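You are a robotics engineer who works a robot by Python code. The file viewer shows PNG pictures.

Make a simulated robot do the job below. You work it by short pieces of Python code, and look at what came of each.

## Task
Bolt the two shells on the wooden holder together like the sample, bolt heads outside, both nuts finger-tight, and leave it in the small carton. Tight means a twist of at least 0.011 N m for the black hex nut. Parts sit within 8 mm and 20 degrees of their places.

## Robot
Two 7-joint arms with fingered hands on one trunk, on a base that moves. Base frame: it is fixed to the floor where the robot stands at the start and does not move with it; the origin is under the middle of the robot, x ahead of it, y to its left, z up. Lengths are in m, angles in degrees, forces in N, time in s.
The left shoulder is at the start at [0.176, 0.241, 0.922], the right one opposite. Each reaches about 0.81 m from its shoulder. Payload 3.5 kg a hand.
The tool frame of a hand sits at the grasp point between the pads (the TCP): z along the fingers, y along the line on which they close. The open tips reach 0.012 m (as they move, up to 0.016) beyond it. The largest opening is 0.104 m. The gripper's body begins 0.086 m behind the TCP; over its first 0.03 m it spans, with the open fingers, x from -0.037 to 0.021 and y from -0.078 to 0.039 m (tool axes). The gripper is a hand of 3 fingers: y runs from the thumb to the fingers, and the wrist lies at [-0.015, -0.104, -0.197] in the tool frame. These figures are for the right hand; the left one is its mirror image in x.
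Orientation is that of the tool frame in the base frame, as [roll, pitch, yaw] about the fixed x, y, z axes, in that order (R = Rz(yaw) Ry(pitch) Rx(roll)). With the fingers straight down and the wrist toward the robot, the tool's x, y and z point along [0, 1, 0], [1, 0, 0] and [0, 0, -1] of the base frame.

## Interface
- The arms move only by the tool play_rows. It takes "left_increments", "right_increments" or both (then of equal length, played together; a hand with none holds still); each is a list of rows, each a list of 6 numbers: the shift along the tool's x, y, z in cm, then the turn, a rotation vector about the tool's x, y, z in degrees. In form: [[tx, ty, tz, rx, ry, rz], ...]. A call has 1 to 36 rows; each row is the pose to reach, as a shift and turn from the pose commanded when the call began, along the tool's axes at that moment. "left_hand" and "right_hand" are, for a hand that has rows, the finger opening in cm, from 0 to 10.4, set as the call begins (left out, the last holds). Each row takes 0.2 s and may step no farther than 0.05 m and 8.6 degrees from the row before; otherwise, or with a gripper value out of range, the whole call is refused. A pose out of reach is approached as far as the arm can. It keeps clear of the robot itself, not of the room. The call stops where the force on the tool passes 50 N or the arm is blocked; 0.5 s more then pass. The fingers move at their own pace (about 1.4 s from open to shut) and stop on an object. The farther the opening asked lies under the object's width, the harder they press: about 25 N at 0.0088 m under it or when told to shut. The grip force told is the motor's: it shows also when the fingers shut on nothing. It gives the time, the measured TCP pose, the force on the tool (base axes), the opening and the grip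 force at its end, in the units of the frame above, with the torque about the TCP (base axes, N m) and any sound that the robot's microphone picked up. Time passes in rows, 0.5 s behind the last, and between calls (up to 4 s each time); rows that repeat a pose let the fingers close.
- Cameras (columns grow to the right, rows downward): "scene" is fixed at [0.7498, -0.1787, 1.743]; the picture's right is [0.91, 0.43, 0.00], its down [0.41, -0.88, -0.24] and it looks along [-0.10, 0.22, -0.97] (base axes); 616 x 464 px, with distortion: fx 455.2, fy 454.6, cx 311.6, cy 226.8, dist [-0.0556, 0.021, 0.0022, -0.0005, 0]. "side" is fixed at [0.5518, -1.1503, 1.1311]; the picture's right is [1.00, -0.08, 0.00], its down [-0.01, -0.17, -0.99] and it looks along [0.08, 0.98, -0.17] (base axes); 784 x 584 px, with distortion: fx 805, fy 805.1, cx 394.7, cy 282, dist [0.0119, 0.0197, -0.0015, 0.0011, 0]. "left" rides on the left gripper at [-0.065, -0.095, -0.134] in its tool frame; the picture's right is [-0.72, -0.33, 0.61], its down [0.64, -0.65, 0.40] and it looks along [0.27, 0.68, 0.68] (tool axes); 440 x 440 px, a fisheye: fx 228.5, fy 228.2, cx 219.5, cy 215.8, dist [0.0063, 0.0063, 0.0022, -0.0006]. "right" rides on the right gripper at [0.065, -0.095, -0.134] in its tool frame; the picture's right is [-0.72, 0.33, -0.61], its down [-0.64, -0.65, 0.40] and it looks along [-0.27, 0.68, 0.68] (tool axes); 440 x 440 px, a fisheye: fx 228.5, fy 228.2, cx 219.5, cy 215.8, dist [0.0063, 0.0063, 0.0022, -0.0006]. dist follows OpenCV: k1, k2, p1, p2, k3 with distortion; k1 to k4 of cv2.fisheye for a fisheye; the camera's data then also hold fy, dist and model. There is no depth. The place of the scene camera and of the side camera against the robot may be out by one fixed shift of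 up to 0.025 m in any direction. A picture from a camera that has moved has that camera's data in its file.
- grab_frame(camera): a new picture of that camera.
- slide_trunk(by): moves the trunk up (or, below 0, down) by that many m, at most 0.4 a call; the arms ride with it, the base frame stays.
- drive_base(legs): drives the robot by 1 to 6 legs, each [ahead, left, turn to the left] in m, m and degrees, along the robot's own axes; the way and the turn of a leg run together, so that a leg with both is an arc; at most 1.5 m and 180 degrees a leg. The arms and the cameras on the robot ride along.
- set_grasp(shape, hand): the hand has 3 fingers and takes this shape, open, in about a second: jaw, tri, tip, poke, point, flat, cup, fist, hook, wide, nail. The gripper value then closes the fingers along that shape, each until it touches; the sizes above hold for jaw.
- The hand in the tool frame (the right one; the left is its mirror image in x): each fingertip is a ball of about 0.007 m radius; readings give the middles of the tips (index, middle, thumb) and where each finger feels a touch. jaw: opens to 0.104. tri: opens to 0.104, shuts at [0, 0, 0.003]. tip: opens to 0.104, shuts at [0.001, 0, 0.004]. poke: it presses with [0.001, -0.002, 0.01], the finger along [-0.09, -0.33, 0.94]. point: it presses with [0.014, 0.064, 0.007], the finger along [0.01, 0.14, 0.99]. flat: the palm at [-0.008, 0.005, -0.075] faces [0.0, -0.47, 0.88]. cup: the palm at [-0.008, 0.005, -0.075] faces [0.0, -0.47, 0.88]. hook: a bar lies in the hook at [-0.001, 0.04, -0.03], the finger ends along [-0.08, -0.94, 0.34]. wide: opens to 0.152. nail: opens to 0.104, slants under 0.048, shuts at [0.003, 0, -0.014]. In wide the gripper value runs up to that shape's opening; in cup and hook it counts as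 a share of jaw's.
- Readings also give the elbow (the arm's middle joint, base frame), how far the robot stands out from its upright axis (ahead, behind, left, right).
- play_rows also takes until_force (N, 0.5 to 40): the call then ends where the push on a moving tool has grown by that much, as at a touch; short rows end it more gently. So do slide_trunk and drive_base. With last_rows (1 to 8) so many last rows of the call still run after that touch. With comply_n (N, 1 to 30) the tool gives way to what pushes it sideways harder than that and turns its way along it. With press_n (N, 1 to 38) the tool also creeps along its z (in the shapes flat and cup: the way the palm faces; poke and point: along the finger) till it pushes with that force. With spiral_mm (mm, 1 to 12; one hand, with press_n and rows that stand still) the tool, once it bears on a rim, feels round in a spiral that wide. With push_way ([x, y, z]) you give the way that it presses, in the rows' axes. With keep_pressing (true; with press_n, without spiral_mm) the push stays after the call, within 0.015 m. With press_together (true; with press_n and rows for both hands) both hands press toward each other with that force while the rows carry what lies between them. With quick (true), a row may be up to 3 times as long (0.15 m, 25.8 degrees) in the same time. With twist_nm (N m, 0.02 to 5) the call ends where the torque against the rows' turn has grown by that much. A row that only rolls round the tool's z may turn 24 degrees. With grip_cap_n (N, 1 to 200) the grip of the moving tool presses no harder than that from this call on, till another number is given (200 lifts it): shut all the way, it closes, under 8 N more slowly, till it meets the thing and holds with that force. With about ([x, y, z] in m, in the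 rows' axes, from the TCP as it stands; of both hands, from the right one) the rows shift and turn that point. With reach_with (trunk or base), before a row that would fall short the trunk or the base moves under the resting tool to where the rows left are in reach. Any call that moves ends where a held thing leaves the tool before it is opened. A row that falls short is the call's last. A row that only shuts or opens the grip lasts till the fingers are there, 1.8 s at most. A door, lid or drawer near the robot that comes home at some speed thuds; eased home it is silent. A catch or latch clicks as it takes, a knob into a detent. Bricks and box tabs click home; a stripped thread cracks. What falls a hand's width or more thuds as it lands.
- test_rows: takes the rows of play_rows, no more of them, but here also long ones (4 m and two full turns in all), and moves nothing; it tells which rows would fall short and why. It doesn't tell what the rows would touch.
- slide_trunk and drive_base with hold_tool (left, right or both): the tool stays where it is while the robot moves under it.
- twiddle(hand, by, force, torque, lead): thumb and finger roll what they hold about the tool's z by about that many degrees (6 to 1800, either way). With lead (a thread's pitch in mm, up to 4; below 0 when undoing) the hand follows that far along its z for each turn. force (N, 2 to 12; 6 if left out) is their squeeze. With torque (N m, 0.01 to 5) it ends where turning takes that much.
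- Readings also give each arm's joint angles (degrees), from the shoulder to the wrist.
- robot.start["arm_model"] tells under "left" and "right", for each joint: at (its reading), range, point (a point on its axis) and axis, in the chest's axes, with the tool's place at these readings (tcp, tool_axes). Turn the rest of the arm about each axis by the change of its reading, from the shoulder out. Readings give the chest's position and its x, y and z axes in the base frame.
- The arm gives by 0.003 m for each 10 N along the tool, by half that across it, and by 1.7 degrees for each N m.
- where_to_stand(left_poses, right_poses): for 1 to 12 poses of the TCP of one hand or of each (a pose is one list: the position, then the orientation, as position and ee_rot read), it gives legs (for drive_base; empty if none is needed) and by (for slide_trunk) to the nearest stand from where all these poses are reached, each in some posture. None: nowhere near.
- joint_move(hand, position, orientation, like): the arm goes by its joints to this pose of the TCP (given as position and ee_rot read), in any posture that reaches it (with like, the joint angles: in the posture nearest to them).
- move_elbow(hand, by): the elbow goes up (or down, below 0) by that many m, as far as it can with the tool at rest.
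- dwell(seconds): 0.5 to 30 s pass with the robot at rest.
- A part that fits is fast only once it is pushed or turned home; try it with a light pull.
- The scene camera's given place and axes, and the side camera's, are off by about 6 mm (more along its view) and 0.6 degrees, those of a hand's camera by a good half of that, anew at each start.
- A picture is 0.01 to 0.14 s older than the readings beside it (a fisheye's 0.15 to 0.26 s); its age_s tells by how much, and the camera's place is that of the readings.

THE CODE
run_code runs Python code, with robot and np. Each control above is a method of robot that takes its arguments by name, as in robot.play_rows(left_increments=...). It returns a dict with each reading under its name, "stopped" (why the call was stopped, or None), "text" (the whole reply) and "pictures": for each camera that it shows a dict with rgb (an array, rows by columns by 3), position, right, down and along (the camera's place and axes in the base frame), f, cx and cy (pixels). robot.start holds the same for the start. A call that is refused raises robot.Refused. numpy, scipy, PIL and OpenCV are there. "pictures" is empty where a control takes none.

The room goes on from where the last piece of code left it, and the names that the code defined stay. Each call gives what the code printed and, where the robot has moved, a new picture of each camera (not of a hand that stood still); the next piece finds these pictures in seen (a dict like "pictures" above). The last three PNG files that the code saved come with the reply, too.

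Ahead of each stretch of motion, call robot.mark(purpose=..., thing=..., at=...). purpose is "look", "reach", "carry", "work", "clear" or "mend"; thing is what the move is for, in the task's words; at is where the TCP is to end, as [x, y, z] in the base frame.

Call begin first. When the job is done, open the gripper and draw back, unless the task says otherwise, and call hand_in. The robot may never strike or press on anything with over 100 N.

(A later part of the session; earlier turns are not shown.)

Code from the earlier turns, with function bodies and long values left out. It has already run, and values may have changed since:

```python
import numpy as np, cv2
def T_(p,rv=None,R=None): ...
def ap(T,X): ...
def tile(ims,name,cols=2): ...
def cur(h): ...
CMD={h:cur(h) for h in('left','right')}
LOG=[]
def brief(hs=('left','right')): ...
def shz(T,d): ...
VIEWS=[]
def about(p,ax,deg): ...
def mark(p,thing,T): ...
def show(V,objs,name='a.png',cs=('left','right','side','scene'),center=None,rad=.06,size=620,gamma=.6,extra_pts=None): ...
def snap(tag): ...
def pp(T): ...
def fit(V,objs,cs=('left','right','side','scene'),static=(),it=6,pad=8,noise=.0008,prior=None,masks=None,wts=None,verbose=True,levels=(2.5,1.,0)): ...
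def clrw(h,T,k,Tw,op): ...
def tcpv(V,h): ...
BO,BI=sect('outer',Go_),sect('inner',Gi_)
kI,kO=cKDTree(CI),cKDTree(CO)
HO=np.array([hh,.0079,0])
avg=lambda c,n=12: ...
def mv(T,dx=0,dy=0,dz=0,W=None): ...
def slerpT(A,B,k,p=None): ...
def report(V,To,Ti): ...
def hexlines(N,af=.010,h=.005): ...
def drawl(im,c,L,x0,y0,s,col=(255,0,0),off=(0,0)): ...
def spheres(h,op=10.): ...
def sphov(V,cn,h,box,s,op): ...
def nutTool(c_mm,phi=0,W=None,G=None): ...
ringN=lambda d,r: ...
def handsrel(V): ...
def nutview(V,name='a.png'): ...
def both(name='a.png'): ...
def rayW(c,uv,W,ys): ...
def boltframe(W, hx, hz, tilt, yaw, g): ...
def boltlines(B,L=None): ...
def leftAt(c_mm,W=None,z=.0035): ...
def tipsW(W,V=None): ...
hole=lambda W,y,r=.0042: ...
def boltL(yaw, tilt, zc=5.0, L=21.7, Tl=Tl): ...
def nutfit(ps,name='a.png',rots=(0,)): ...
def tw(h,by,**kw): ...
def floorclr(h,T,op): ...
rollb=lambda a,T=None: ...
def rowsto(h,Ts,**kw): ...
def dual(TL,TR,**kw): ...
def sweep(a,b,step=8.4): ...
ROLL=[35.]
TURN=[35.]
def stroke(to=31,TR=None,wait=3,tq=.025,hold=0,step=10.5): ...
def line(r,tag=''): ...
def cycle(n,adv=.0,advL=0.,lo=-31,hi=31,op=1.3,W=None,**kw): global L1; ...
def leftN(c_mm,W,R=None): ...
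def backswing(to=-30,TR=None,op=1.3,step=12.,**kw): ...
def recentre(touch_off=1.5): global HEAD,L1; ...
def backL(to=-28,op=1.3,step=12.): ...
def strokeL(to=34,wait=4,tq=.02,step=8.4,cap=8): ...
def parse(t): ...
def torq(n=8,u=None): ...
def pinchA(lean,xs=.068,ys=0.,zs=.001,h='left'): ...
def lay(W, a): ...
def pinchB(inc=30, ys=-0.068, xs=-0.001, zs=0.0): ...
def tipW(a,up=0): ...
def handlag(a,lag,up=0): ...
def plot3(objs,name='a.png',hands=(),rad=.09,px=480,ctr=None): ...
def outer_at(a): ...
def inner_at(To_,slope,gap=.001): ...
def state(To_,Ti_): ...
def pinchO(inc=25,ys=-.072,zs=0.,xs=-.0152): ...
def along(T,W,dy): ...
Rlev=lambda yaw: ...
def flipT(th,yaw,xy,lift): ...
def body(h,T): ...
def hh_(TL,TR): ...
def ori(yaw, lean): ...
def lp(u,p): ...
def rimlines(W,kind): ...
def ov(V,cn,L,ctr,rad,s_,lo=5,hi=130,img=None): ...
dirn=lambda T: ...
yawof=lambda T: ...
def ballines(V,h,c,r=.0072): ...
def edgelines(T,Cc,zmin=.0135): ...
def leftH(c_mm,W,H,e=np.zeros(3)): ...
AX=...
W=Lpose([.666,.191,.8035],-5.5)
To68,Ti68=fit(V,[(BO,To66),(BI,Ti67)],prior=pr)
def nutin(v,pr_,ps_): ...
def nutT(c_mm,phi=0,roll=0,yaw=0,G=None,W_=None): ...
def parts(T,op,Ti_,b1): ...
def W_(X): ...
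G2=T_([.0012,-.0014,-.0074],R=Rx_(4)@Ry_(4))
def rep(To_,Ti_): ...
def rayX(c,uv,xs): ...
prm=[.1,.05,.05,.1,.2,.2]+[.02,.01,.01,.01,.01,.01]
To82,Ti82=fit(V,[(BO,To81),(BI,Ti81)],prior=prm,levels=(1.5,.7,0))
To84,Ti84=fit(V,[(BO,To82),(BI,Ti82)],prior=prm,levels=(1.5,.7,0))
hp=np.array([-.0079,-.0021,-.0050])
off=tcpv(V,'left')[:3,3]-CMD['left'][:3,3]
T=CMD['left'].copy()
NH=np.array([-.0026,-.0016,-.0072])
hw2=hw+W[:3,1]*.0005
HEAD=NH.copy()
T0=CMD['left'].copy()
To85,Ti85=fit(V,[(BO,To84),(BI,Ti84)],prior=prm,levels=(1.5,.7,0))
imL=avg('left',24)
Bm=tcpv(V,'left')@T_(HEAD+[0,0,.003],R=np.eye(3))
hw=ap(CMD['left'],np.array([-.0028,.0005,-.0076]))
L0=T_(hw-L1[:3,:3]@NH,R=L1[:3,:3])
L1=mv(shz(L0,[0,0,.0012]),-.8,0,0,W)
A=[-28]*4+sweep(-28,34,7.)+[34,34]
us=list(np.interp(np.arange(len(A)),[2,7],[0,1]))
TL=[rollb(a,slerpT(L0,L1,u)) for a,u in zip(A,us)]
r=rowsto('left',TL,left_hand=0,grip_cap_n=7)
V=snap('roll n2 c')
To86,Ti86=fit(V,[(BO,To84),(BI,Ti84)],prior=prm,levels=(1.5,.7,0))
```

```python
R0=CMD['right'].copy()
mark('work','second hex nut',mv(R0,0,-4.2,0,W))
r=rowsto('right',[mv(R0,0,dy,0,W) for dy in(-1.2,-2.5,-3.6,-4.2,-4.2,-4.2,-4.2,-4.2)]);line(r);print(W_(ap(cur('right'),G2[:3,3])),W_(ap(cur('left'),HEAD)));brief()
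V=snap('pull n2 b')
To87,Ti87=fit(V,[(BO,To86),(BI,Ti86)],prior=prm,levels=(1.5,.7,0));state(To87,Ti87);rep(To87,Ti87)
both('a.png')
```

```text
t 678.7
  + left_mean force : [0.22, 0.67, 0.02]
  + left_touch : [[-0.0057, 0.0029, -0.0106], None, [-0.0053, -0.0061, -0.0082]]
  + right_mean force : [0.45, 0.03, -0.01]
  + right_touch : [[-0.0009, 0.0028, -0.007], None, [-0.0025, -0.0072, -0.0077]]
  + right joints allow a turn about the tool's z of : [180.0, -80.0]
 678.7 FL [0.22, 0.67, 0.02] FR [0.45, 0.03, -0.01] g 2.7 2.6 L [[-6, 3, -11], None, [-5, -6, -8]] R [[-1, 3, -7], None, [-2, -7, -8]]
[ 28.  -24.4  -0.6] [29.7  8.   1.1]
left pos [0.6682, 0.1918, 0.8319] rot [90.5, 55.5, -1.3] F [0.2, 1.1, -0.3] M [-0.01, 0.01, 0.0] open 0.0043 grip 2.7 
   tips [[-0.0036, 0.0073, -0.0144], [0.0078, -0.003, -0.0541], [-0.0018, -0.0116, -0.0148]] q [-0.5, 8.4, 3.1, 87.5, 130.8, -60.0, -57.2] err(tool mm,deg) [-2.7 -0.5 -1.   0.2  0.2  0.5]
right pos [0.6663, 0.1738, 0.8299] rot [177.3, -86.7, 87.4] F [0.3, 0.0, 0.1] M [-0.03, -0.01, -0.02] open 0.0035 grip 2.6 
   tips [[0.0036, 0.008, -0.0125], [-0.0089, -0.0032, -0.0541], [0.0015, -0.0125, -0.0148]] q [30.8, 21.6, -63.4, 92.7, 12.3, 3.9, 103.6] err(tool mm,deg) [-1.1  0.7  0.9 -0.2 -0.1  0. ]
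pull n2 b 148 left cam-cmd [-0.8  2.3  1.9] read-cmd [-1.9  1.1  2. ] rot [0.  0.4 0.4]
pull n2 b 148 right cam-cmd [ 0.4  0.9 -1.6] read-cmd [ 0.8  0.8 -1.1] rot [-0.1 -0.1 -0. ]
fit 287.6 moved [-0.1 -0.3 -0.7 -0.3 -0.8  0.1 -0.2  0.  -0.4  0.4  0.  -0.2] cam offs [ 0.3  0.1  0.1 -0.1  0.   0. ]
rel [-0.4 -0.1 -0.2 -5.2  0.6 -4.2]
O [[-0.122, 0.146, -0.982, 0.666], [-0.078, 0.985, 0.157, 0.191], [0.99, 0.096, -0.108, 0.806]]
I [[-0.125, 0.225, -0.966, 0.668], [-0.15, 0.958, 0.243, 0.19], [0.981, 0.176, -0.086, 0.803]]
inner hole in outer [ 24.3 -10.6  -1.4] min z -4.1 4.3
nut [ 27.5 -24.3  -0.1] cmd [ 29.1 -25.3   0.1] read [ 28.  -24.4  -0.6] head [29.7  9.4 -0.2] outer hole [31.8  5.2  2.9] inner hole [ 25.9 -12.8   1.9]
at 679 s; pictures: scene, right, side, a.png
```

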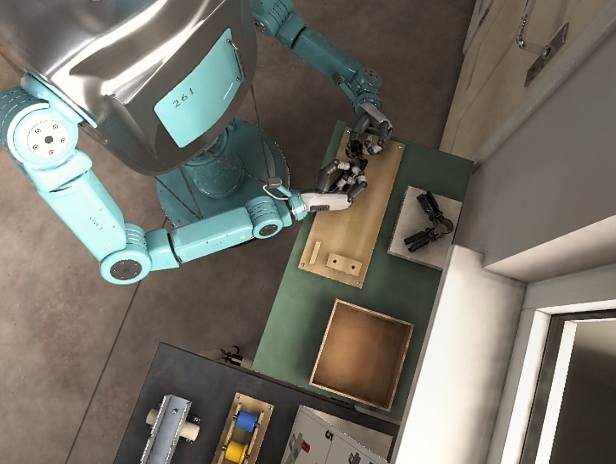

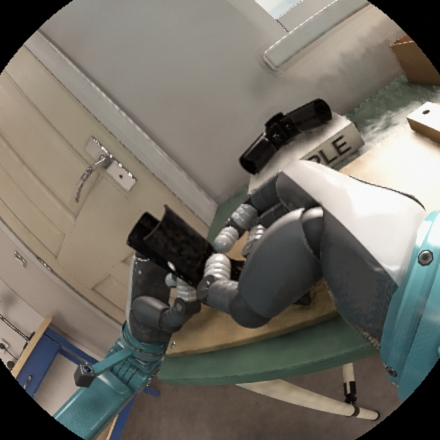

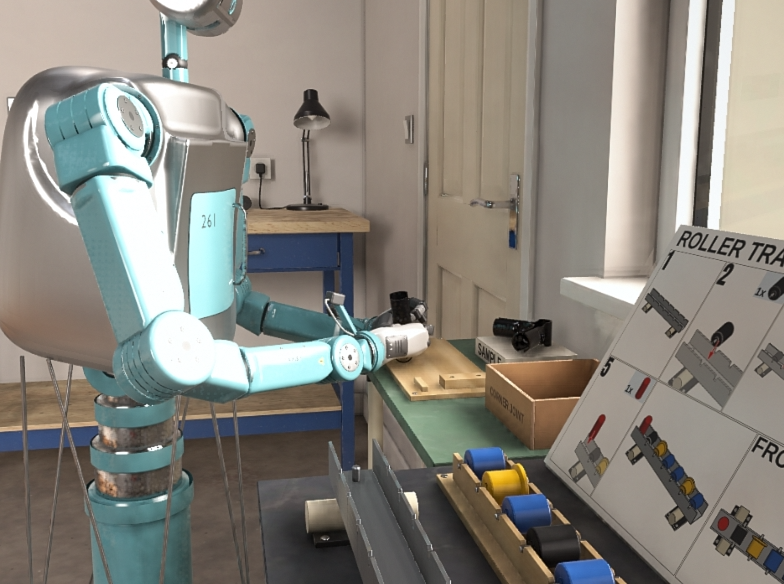

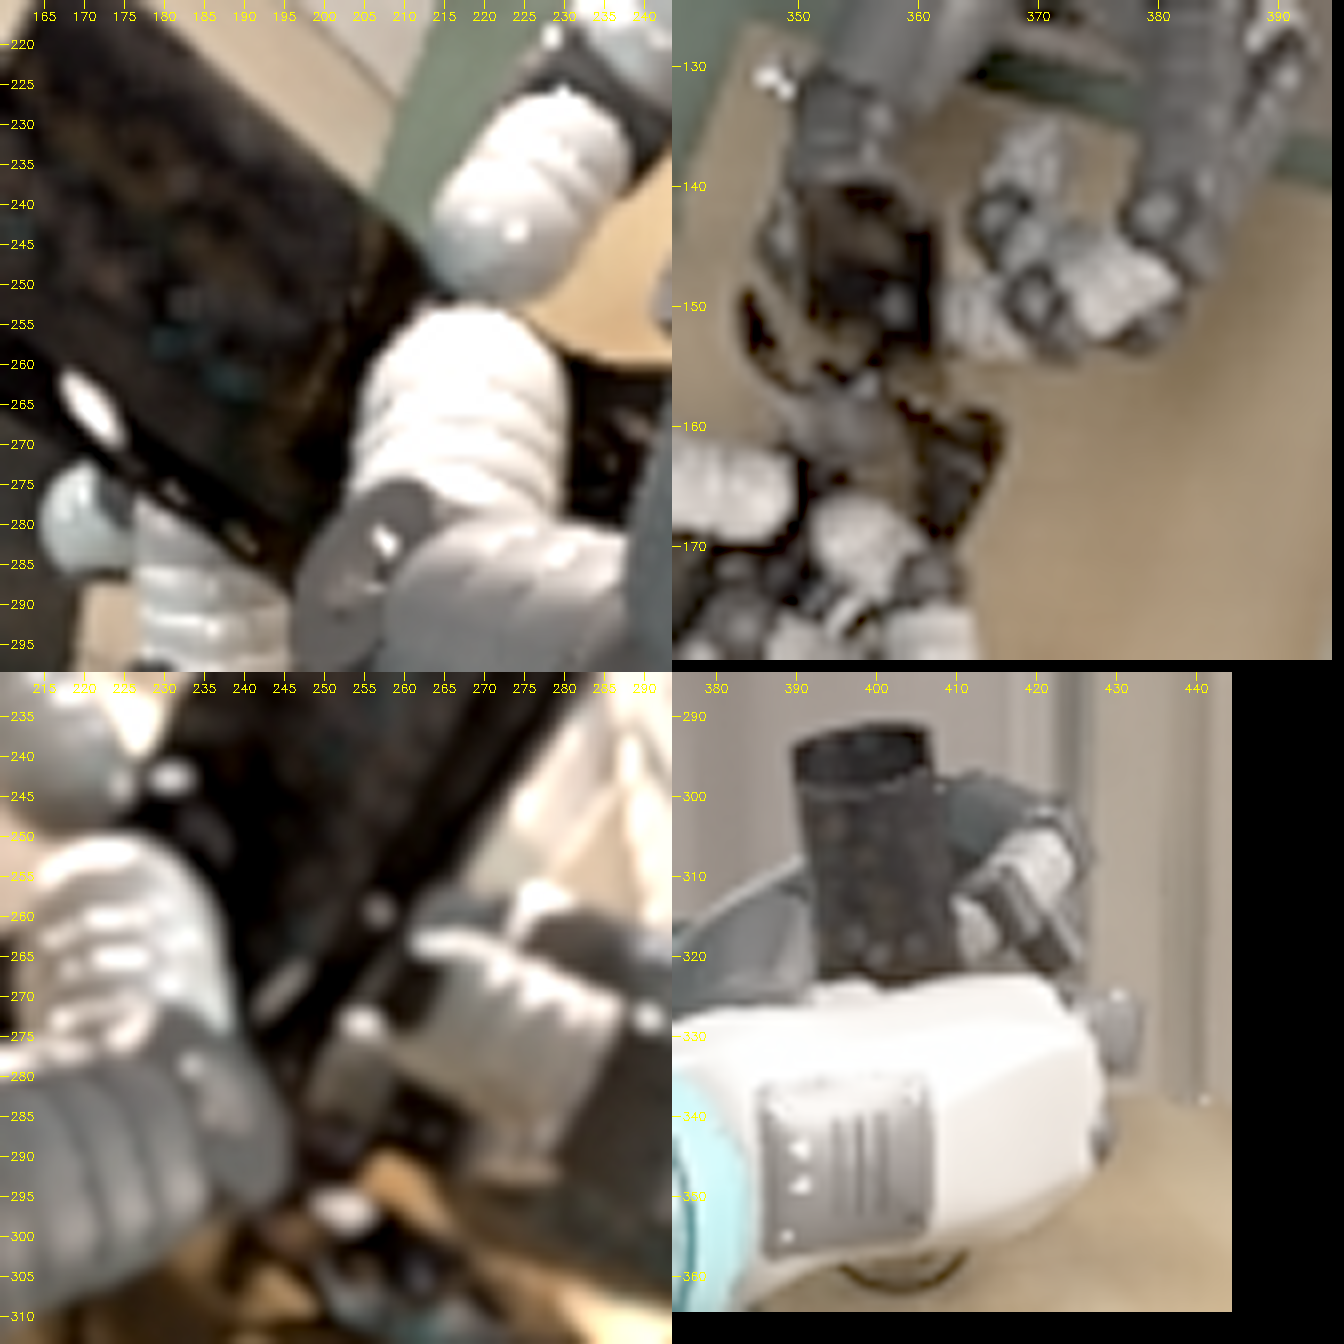

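```python
imL=avg('left',24)
hp=np.array([-.0056,-.0017,-.0074]);Bm=tcpv(V,'left')@T_(hp+[0,0,.003],R=np.eye(3))
To87b,Ti87b=fit(V,[(BO,To84@about(np.array([0,0,0.]),np.array([0,1.,0]),-6)),(BI,Ti87)],prior=[.15,.05,.05,.05,.02,.4]+[.02,.01,.01,.01,.01,.01],levels=(1.5,.7,0));state(To87b,Ti87b);rep(To87b,Ti87b)
hw=ap(CMD['left'],hp);off=tcpv(V,'left')[:3,3]-CMD['left'][:3,3];print('head',W_(hw+off))
T=tcpv(V,'left');print('now',clrw('left',T,kO,To87b,4))
for nx in(-.001,-.002):
    NH2=np.array([nx,-.0017,-.0068]);Lx=T_(hw-L1[:3,:3]@NH2,R=L1[:3,:3]);o=[]
    for a in(-28,-14,0,14,34):
        T=Lx@about(NH2,AX,a);T[:3,3]+=off;o.append((clrw('left',T,kO,To87b,13),clrw('left',mv(T,-4,0,0,W),kO,To87b,4),floorclr('left',mv(T,-5,0,0,W),5)))
    print(nx,o)
show(V,[ap(To87b,BO),ap(Ti87b,BI)],'b.png',rad=.075,size=700)
tile(ov(V,'left',boltlines(Bm)[:2]+[hole(To87b,.0089,.0035)],ap(tcpv(V,'left'),HEAD),24,14,0,110,imL),'a.png',2)
```

```text
fit 285.5 moved [ 1.1 -0.2 -2.2 -5.  -0.2 -0.9 -0.2 -0.   0.4  0.3  0.4  0.1] cam offs [ 0.4 -0.  -0.  -0.2  0.2 -0.2]
rel [-0.4  0.  -0.  -4.8  1.7 -5.3]
O [[-0.13, 0.148, -0.98, 0.666], [-0.053, 0.986, 0.156, 0.189], [0.99, 0.072, -0.12, 0.806]]
I [[-0.117, 0.219, -0.969, 0.668], [-0.149, 0.96, 0.235, 0.19], [0.982, 0.172, -0.08, 0.802]]
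inner hole in outer [23.9 -9.7 -0.6] min z -2.4 4.3
nut [ 27.3 -24.1   0. ] cmd [ 29.1 -25.3   0.1] read [ 28.  -24.4  -0.6] head [29.6  9.3 -0.2] outer hole [31.5  4.6  2.5] inner hole [ 25.5 -12.7   2.3]
head [32.   9.4  1.5]
now 0.9
-0.001 [(0.5, 2.6, 8.5), (2.2, 2.3, 15.4), (1.8, 2.0, 20.9), (1.6, 1.9, 23.1), (1.4, 1.8, 12.9)]
-0.002 [(1.1, 2.5, 7.6), (2.0, 2.2, 14.5), (1.7, 2.0, 19.9), (1.5, 1.8, 22.1), (1.4, 1.1, 12.1)]
at 679 s; pictures: b.png, a.png
```

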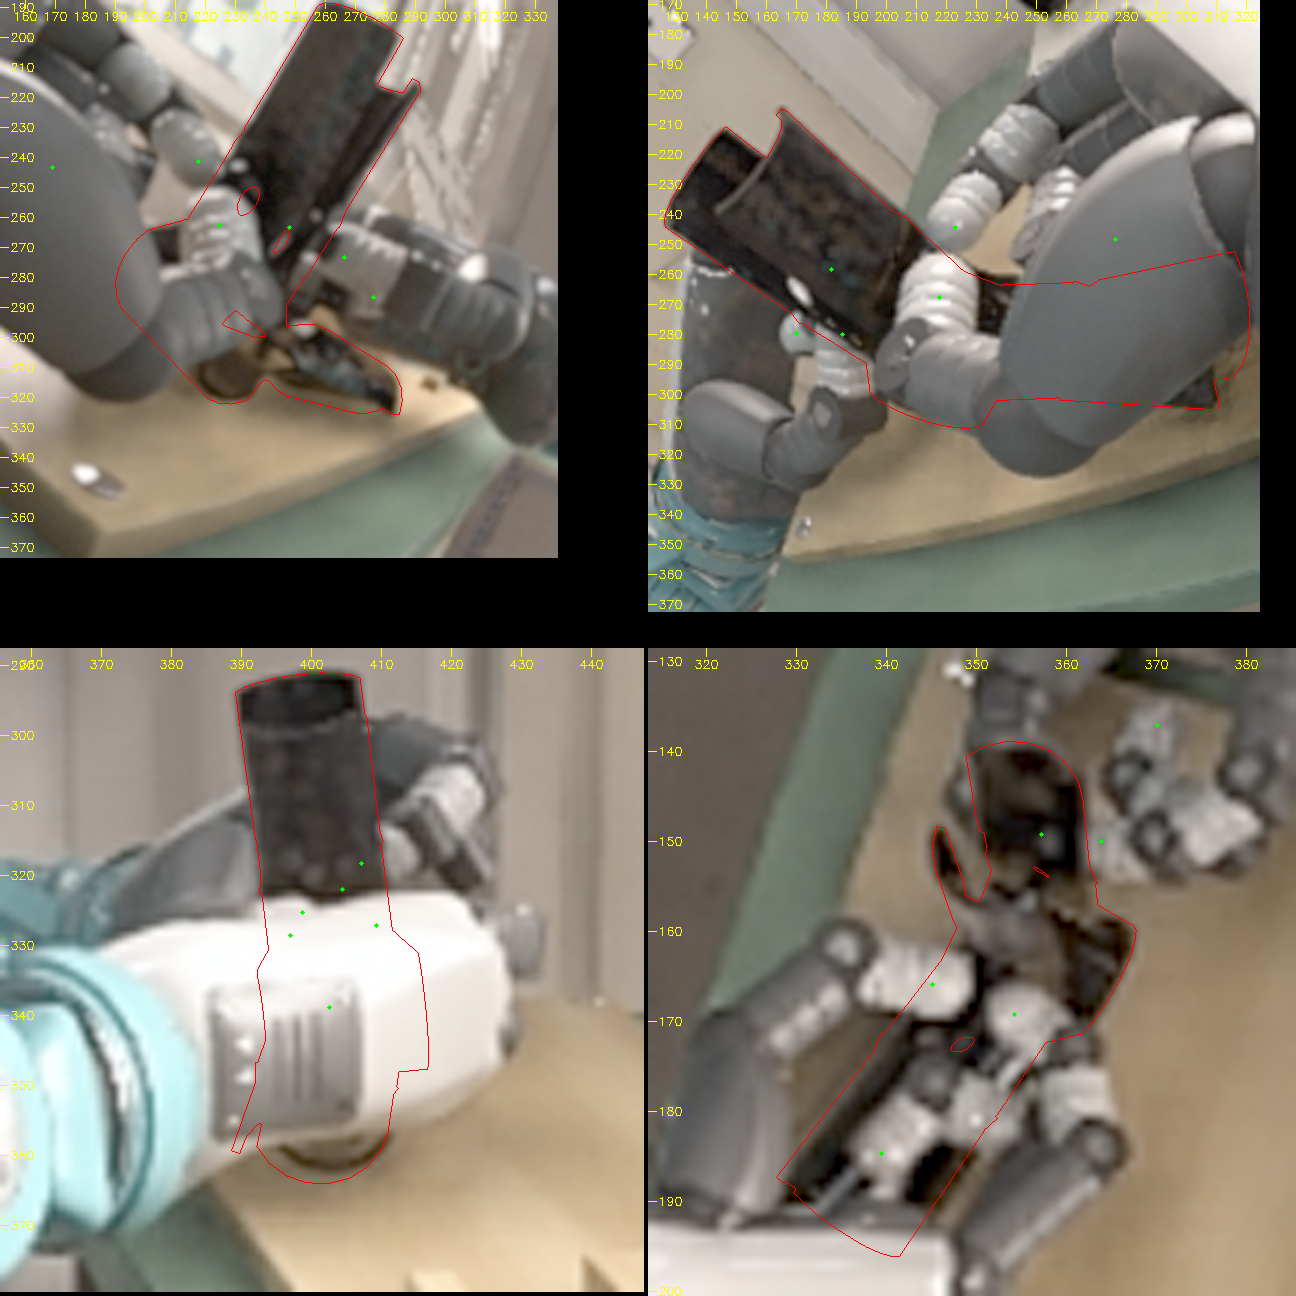

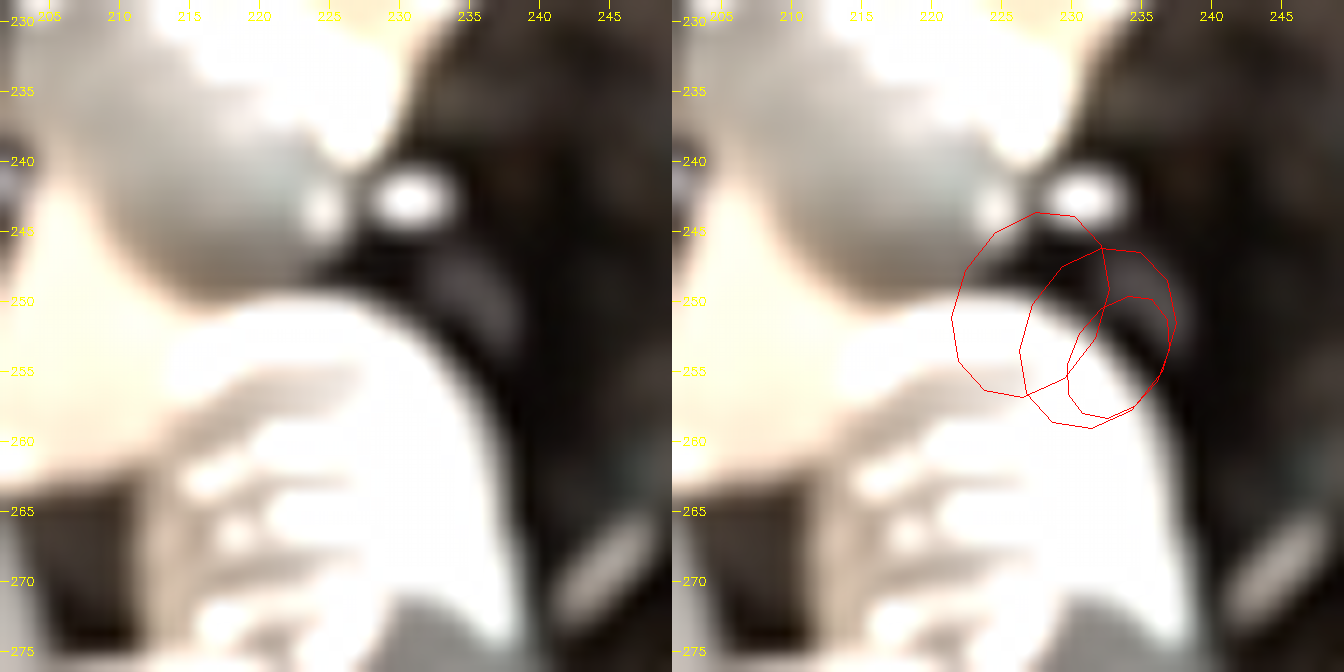

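```python
HEAD=hp.copy();L0=CMD['left']@about(HEAD,AX,-34);L1=mv(L0,-2.3,0,0,W)
mark('mend','second bolt head',rollb(22))
r=rowsto('left',[rollb(a,slerpT(L0,L1,u)) for a,u in((32,.25),(28,.6),(24,.9),(22,1))]);line(r)
hw=ap(L1,HEAD);T0=CMD['left'].copy()
NH=np.array([-.0012,-.0016,-.0069]);L1=T_(hw-L1[:3,:3]@NH,R=L1[:3,:3]);HEAD=NH.copy()
r=rowsto('left',[T0,T0]+[slerpT(T0,rollb(8),u) for u in(.25,.65,1)],left_hand=1.35);ROLL[0]=8;line(r)
V=snap('left open n2 b')
To88,Ti88=fit(V,[(BO,To84),(BI,Ti84)],prior=prm,levels=(1.5,.7,0));state(To88,Ti88);rep(To88,Ti88)
imL=avg('left',24);Bm=tcpv(V,'left')@T_(HEAD+[0,0,.003],R=np.eye(3))
tile(ov(V,'left',boltlines(Bm)[:2]+[hole(To88,.0089,.0035)],ap(tcpv(V,'left'),HEAD),24,14,0,110,imL),'a.png',2);show(V,[ap(To88,BO),ap(Ti88,BI)],'b.png',rad=.075,size=700)
```

```text
t 679.9
  + left_touch : [[-0.0083, 0.0029, -0.0072], None, [-0.0082, -0.006, -0.0082]]
  + right_touch : [[-0.0011, 0.0031, -0.0073], None, [-0.0007, -0.0069, -0.0069]]
  + left joints allow a turn about the tool's z of : [130.0, -230.0]
 679.9 FL [0.3, 0.7, -0.2] FR [-0.4, -0.8, -1.0] g 3.3 2.6 L [[-8, 3, -7], None, [-8, -6, -8]] R [[-1, 3, -7], None, [-1, -7, -7]]
t 682.4
  + right_touch : [[0.0007, 0.0031, -0.0071], None, [0.0009, -0.0073, -0.0078]]
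  + left joints allow a turn about the tool's z of : [150.0, -210.0]
 682.4 FL [0.1, -0.4, 0.6] FR [0.5, 0.5, -1.1] g 0.0 4.8 L None R [[1, 3, -7], None, [1, -7, -8]]
left open n2 b 149 left cam-cmd [-2.3  2.8  1.2] read-cmd [-2.7  1.7  1.8] rot [-0.3  0.   0.3]
left open n2 b 149 right cam-cmd [ 0.4  0.9 -1.8] read-cmd [ 0.8  0.8 -1.2] rot [-0.1 -0.1  0. ]
fit 453.7 moved [-1.  -1.2 -3.  -3.  -0.3 -1.1  1.  -2.  -3.6 -2.  -0.7  1.6] cam offs [ 0.6  0.2  0.3 -0.9  0.2  0.1]
rel [-0.3 -0.2  0.  -6.   2.8 -2.4]
O [[-0.029, 0.112, -0.993, 0.667], [-0.062, 0.992, 0.113, 0.189], [0.998, 0.065, -0.022, 0.804]]
I [[0.013, 0.214, -0.977, 0.667], [-0.111, 0.971, 0.211, 0.187], [0.994, 0.105, 0.037, 0.8]]
inner hole in outer [ 25.  -10.1  -0.5] min z -4.4 8.4
nut [ 27.4 -24.3   0.7] cmd [ 29.1 -25.3   0.1] read [ 27.9 -24.4  -0.6] head [29.3  9.9  2.9] outer hole [29.2  3.7 -0.7] inner hole [ 24.4 -14.1  -1. ]
at 682 s; pictures: scene, left, side, a.png, b.png
```

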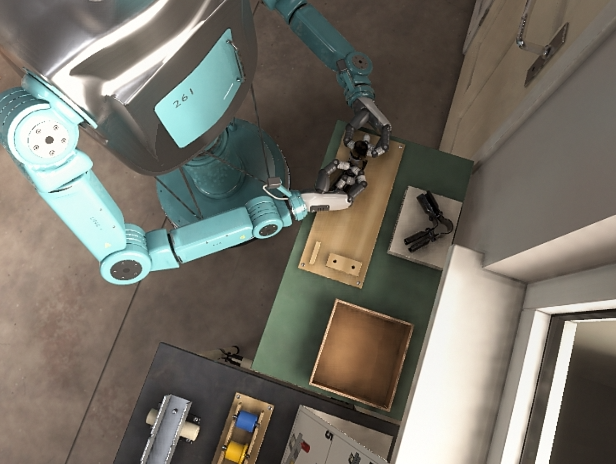

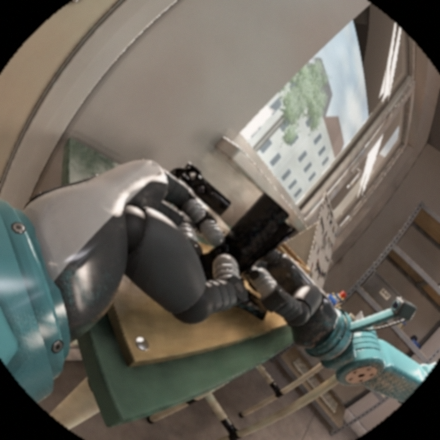

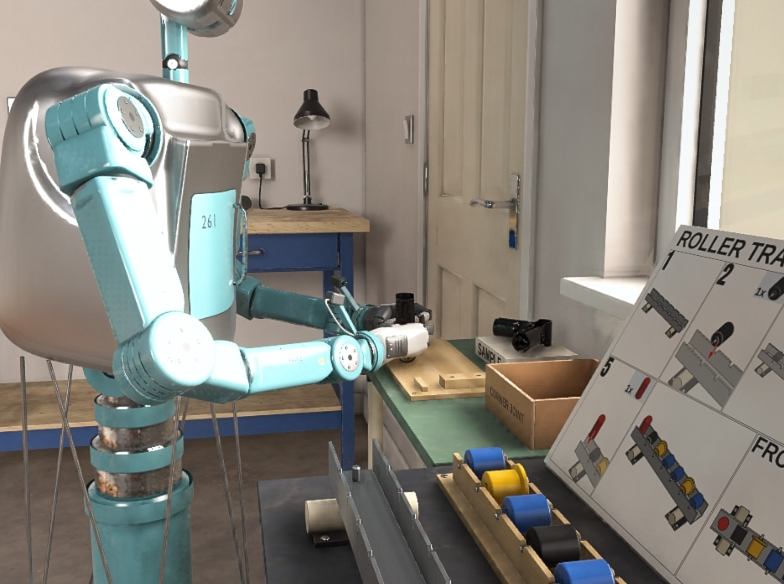

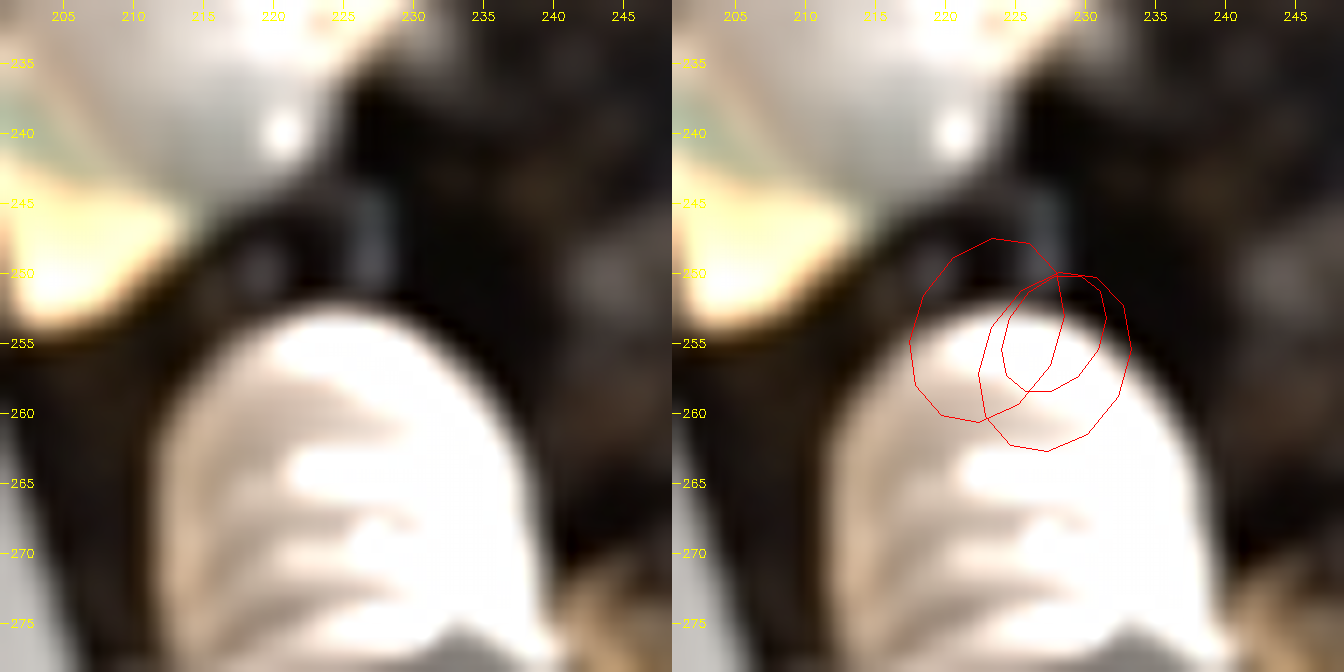

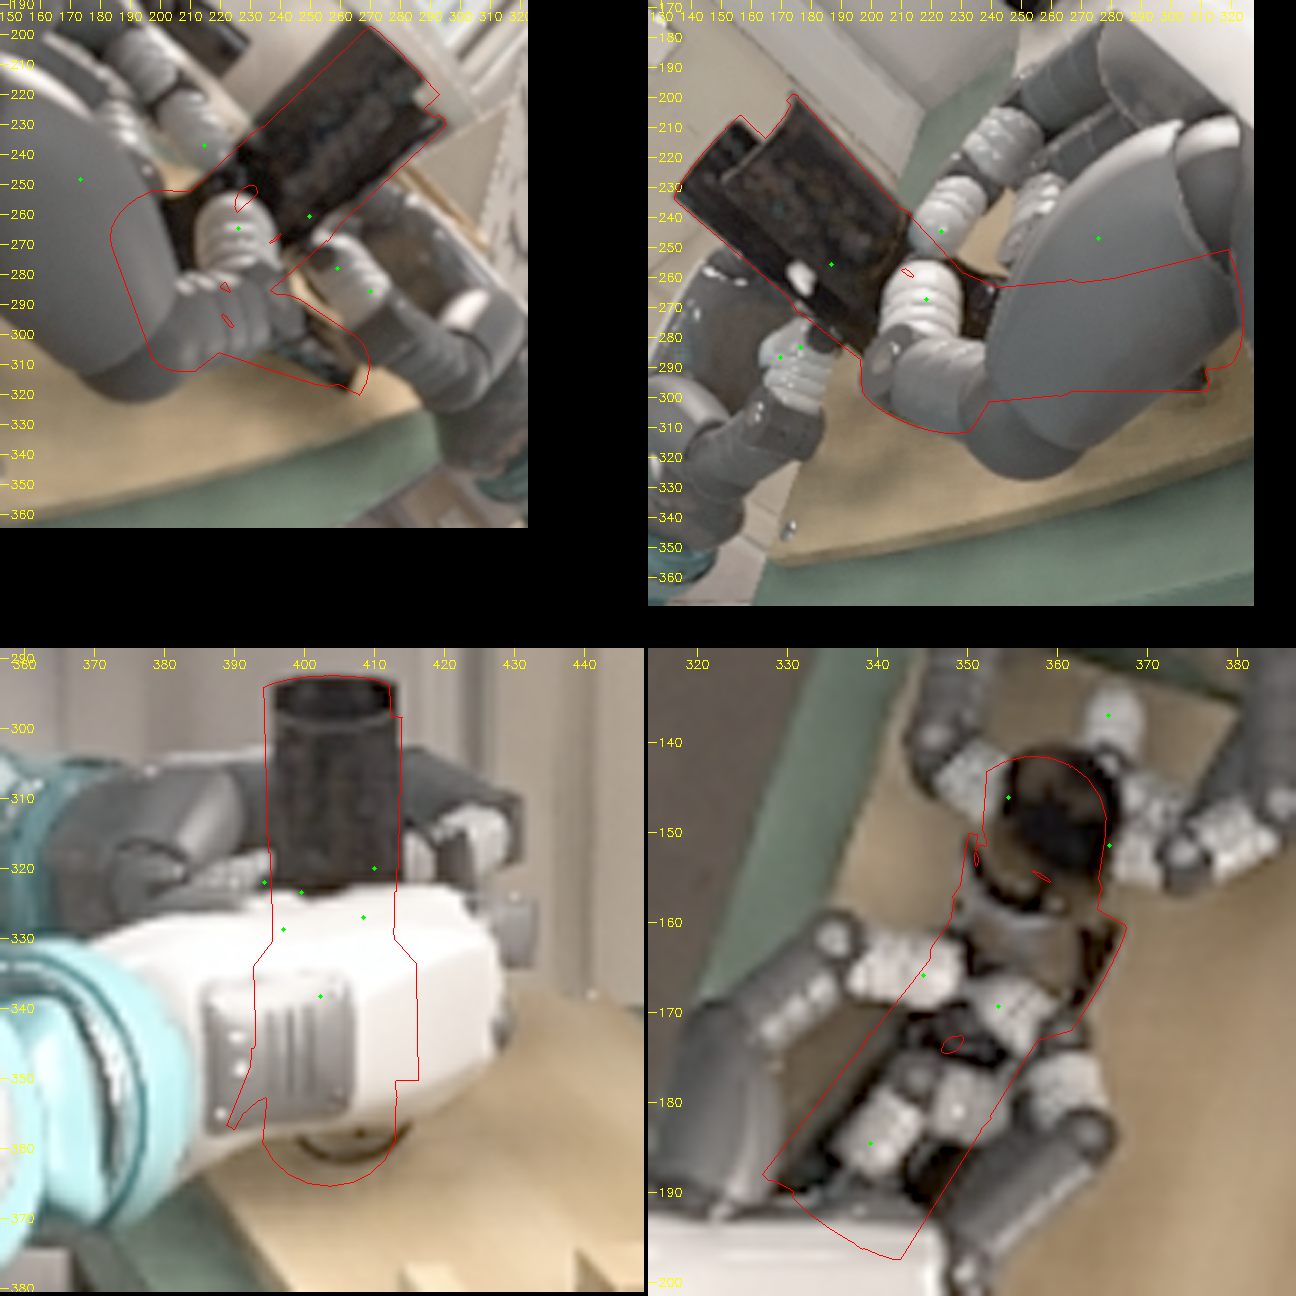

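```python
To88,Ti88=fit(V,[(BO,mv(To82,0,-.5,-2,W)),(BI,Ti88)],prior=[.15,.05,.05,.05,.02,.5]+[.02,.01,.01,.01,.01,.01],levels=(1.5,.7,0));state(To88,Ti88);rep(To88,Ti88)
hw=ap(CMD['left'],np.array([-.0021,.0017,-.0081]));T0=CMD['left'].copy();Told=L1.copy();Hold=HEAD.copy()
NH=np.array([-.0014,-.0016,-.0074]);L1=T_(hw-L1[:3,:3]@NH,R=L1[:3,:3]);HEAD=NH.copy()
print('head',W_(hw+tcpv(V,'left')[:3,3]-T0[:3,3]),[floorclr('left',mv(rollb(a),-4,0,0,W),5) for a in(-28,-24,34)])
A=sweep(8,-27,8);TL=[slerpT(Told@about(Hold,AX,a),rollb(a),min(1,(k+1)/3)) for k,a in enumerate(A)]
mark('mend','second bolt head',rollb(-27))
r=rowsto('left',TL);ROLL[0]=-27;line(r)
r=rowsto('left',[rollb(-27)]*3,left_hand=0,grip_cap_n=10);line(r);brief(['left'])
V=snap('left shut n2')
To89,Ti89=fit(V,[(BO,To88),(BI,Ti88)],prior=[.15,.05,.05,.05,.02,.5]+[.02,.01,.01,.01,.01,.02],levels=(1.5,.7,0));state(To89,Ti89);rep(To89,Ti89)
both('a.png');show(V,[ap(To89,BO),ap(Ti89,BI)],'b.png',rad=.075,size=700)
```

```text
fit 447.3 moved [-0.4  0.7 -0.6 -2.7 -0.1 -0.  -0.1  0.3 -0.7 -0.8 -1.3 -0.5] cam offs [ 0.5 -0.1  0.1 -0.9  0.2  0. ]
rel [-0.3 -0.1 -0.2 -6.9  0.8 -4.1]
O [[-0.014, 0.112, -0.994, 0.667], [-0.043, 0.993, 0.112, 0.189], [0.999, 0.045, -0.009, 0.803]]
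I [[-0.013, 0.229, -0.973, 0.669], [-0.115, 0.967, 0.229, 0.187], [0.993, 0.115, 0.013, 0.8]]
inner hole in outer [ 24.9 -10.9  -0.9] min z -2.8 8.0
nut [ 27.4 -24.3   0.7] cmd [ 29.1 -25.3   0.1] read [ 27.9 -24.4  -0.6] head [29.1  9.7  3. ] outer hole [29.   4.6 -1.2] inner hole [ 24.4 -14.   -1.9]
head [30.5 11.1 -0.1] [6.4, 8.2, 10.7]
t 684.1
  + left_touch : [None, None, [-0.0076, -0.0132, -0.0084]]
  + right_touch : [[0.0001, 0.0032, -0.0075], None, [-0.0026, -0.0072, -0.0066]]
  + left joints allow a turn about the tool's z of : [180.0, -180.0]
 684.1 FL [-0.7, 0.8, -0.5] FR [0.8, -0.5, -0.7] g 0.1 5.6 L [None, None, [-8, -13, -8]] R [[0, 3, -8], None, [-3, -7, -7]]
t 685.7
  + left_mean force : [0.17, 0.38, -0.17]
  + left_touch : [[-0.0026, 0.0032, -0.0065], None, [-0.0014, -0.0074, -0.0083]]
  + right_mean force : [-0.04, -0.12, -0.45]
  + right_touch : [[0.0001, 0.0031, -0.0065], None, [-0.0025, -0.0062, -0.0067]]
  + left joints allow a turn about the tool's z of : [180.0, -180.0]
 685.7 FL [0.17, 0.38, -0.17] FR [-0.04, -0.12, -0.45] g 6.9 5.7 L [[-3, 3, -6], None, [-1, -7, -8]] R [[0, 3, -6], None, [-2, -6, -7]]
left pos [0.6675, 0.1925, 0.8318] rot [-90.5, 63.2, 178.0] F [-0.3, 0.3, -0.5] M [0.0, 0.02, -0.03] open 0.0038 grip 6.9 
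   tips [[-0.0035, 0.008, -0.0125], [0.0087, -0.0041, -0.0549], [-0.0027, -0.0125, -0.0153]] q [10.8, 56.5, -43.7, 115.5, 127.0, 1.3, 24.6] err(tool mm,deg) [-0.  -2.4 -0.5 -0.2  0.1  0.2]
left shut n2 150 left cam-cmd [-1.3  1.3 -0.4] read-cmd [-2.1  0.6  1.1] rot [-0.3  0.1  0.3]
left shut n2 150 right cam-cmd [ 0.4  0.8 -1.7] read-cmd [ 0.8  0.7 -1.1] rot [-0.1 -0.1  0. ]
fit 167.5 moved [ 0.4 -2.6 -0.5  1.6  0.5  0.2  3.3 -7.1  4.7 -2.2  6.4 11.6] cam offs [ 0.4  0.1  0.2 -0.7  0.2 -0.1]
rel [ -0.6  -1.1   0.7 -10.9   8.6   8.4]
O [[-0.005, 0.08, -0.997, 0.667], [-0.04, 0.996, 0.08, 0.186], [0.999, 0.04, -0.001, 0.804]]
I [[0.167, 0.254, -0.953, 0.659], [0.078, 0.96, 0.27, 0.177], [0.983, -0.119, 0.141, 0.798]]
inner hole in outer [ 23.5 -14.    4. ] min z -2.2 17.1
nut [ 27.3 -24.4   0.5] cmd [ 29.1 -25.3   0.1] read [ 28.  -24.5  -0.6] head [29.   9.8 -1.1] outer hole [29.2  2.1 -1.2] inner hole [ 23.1 -19.7   2.5]
at 686 s; pictures: scene, left, side, a.png, b.png
```

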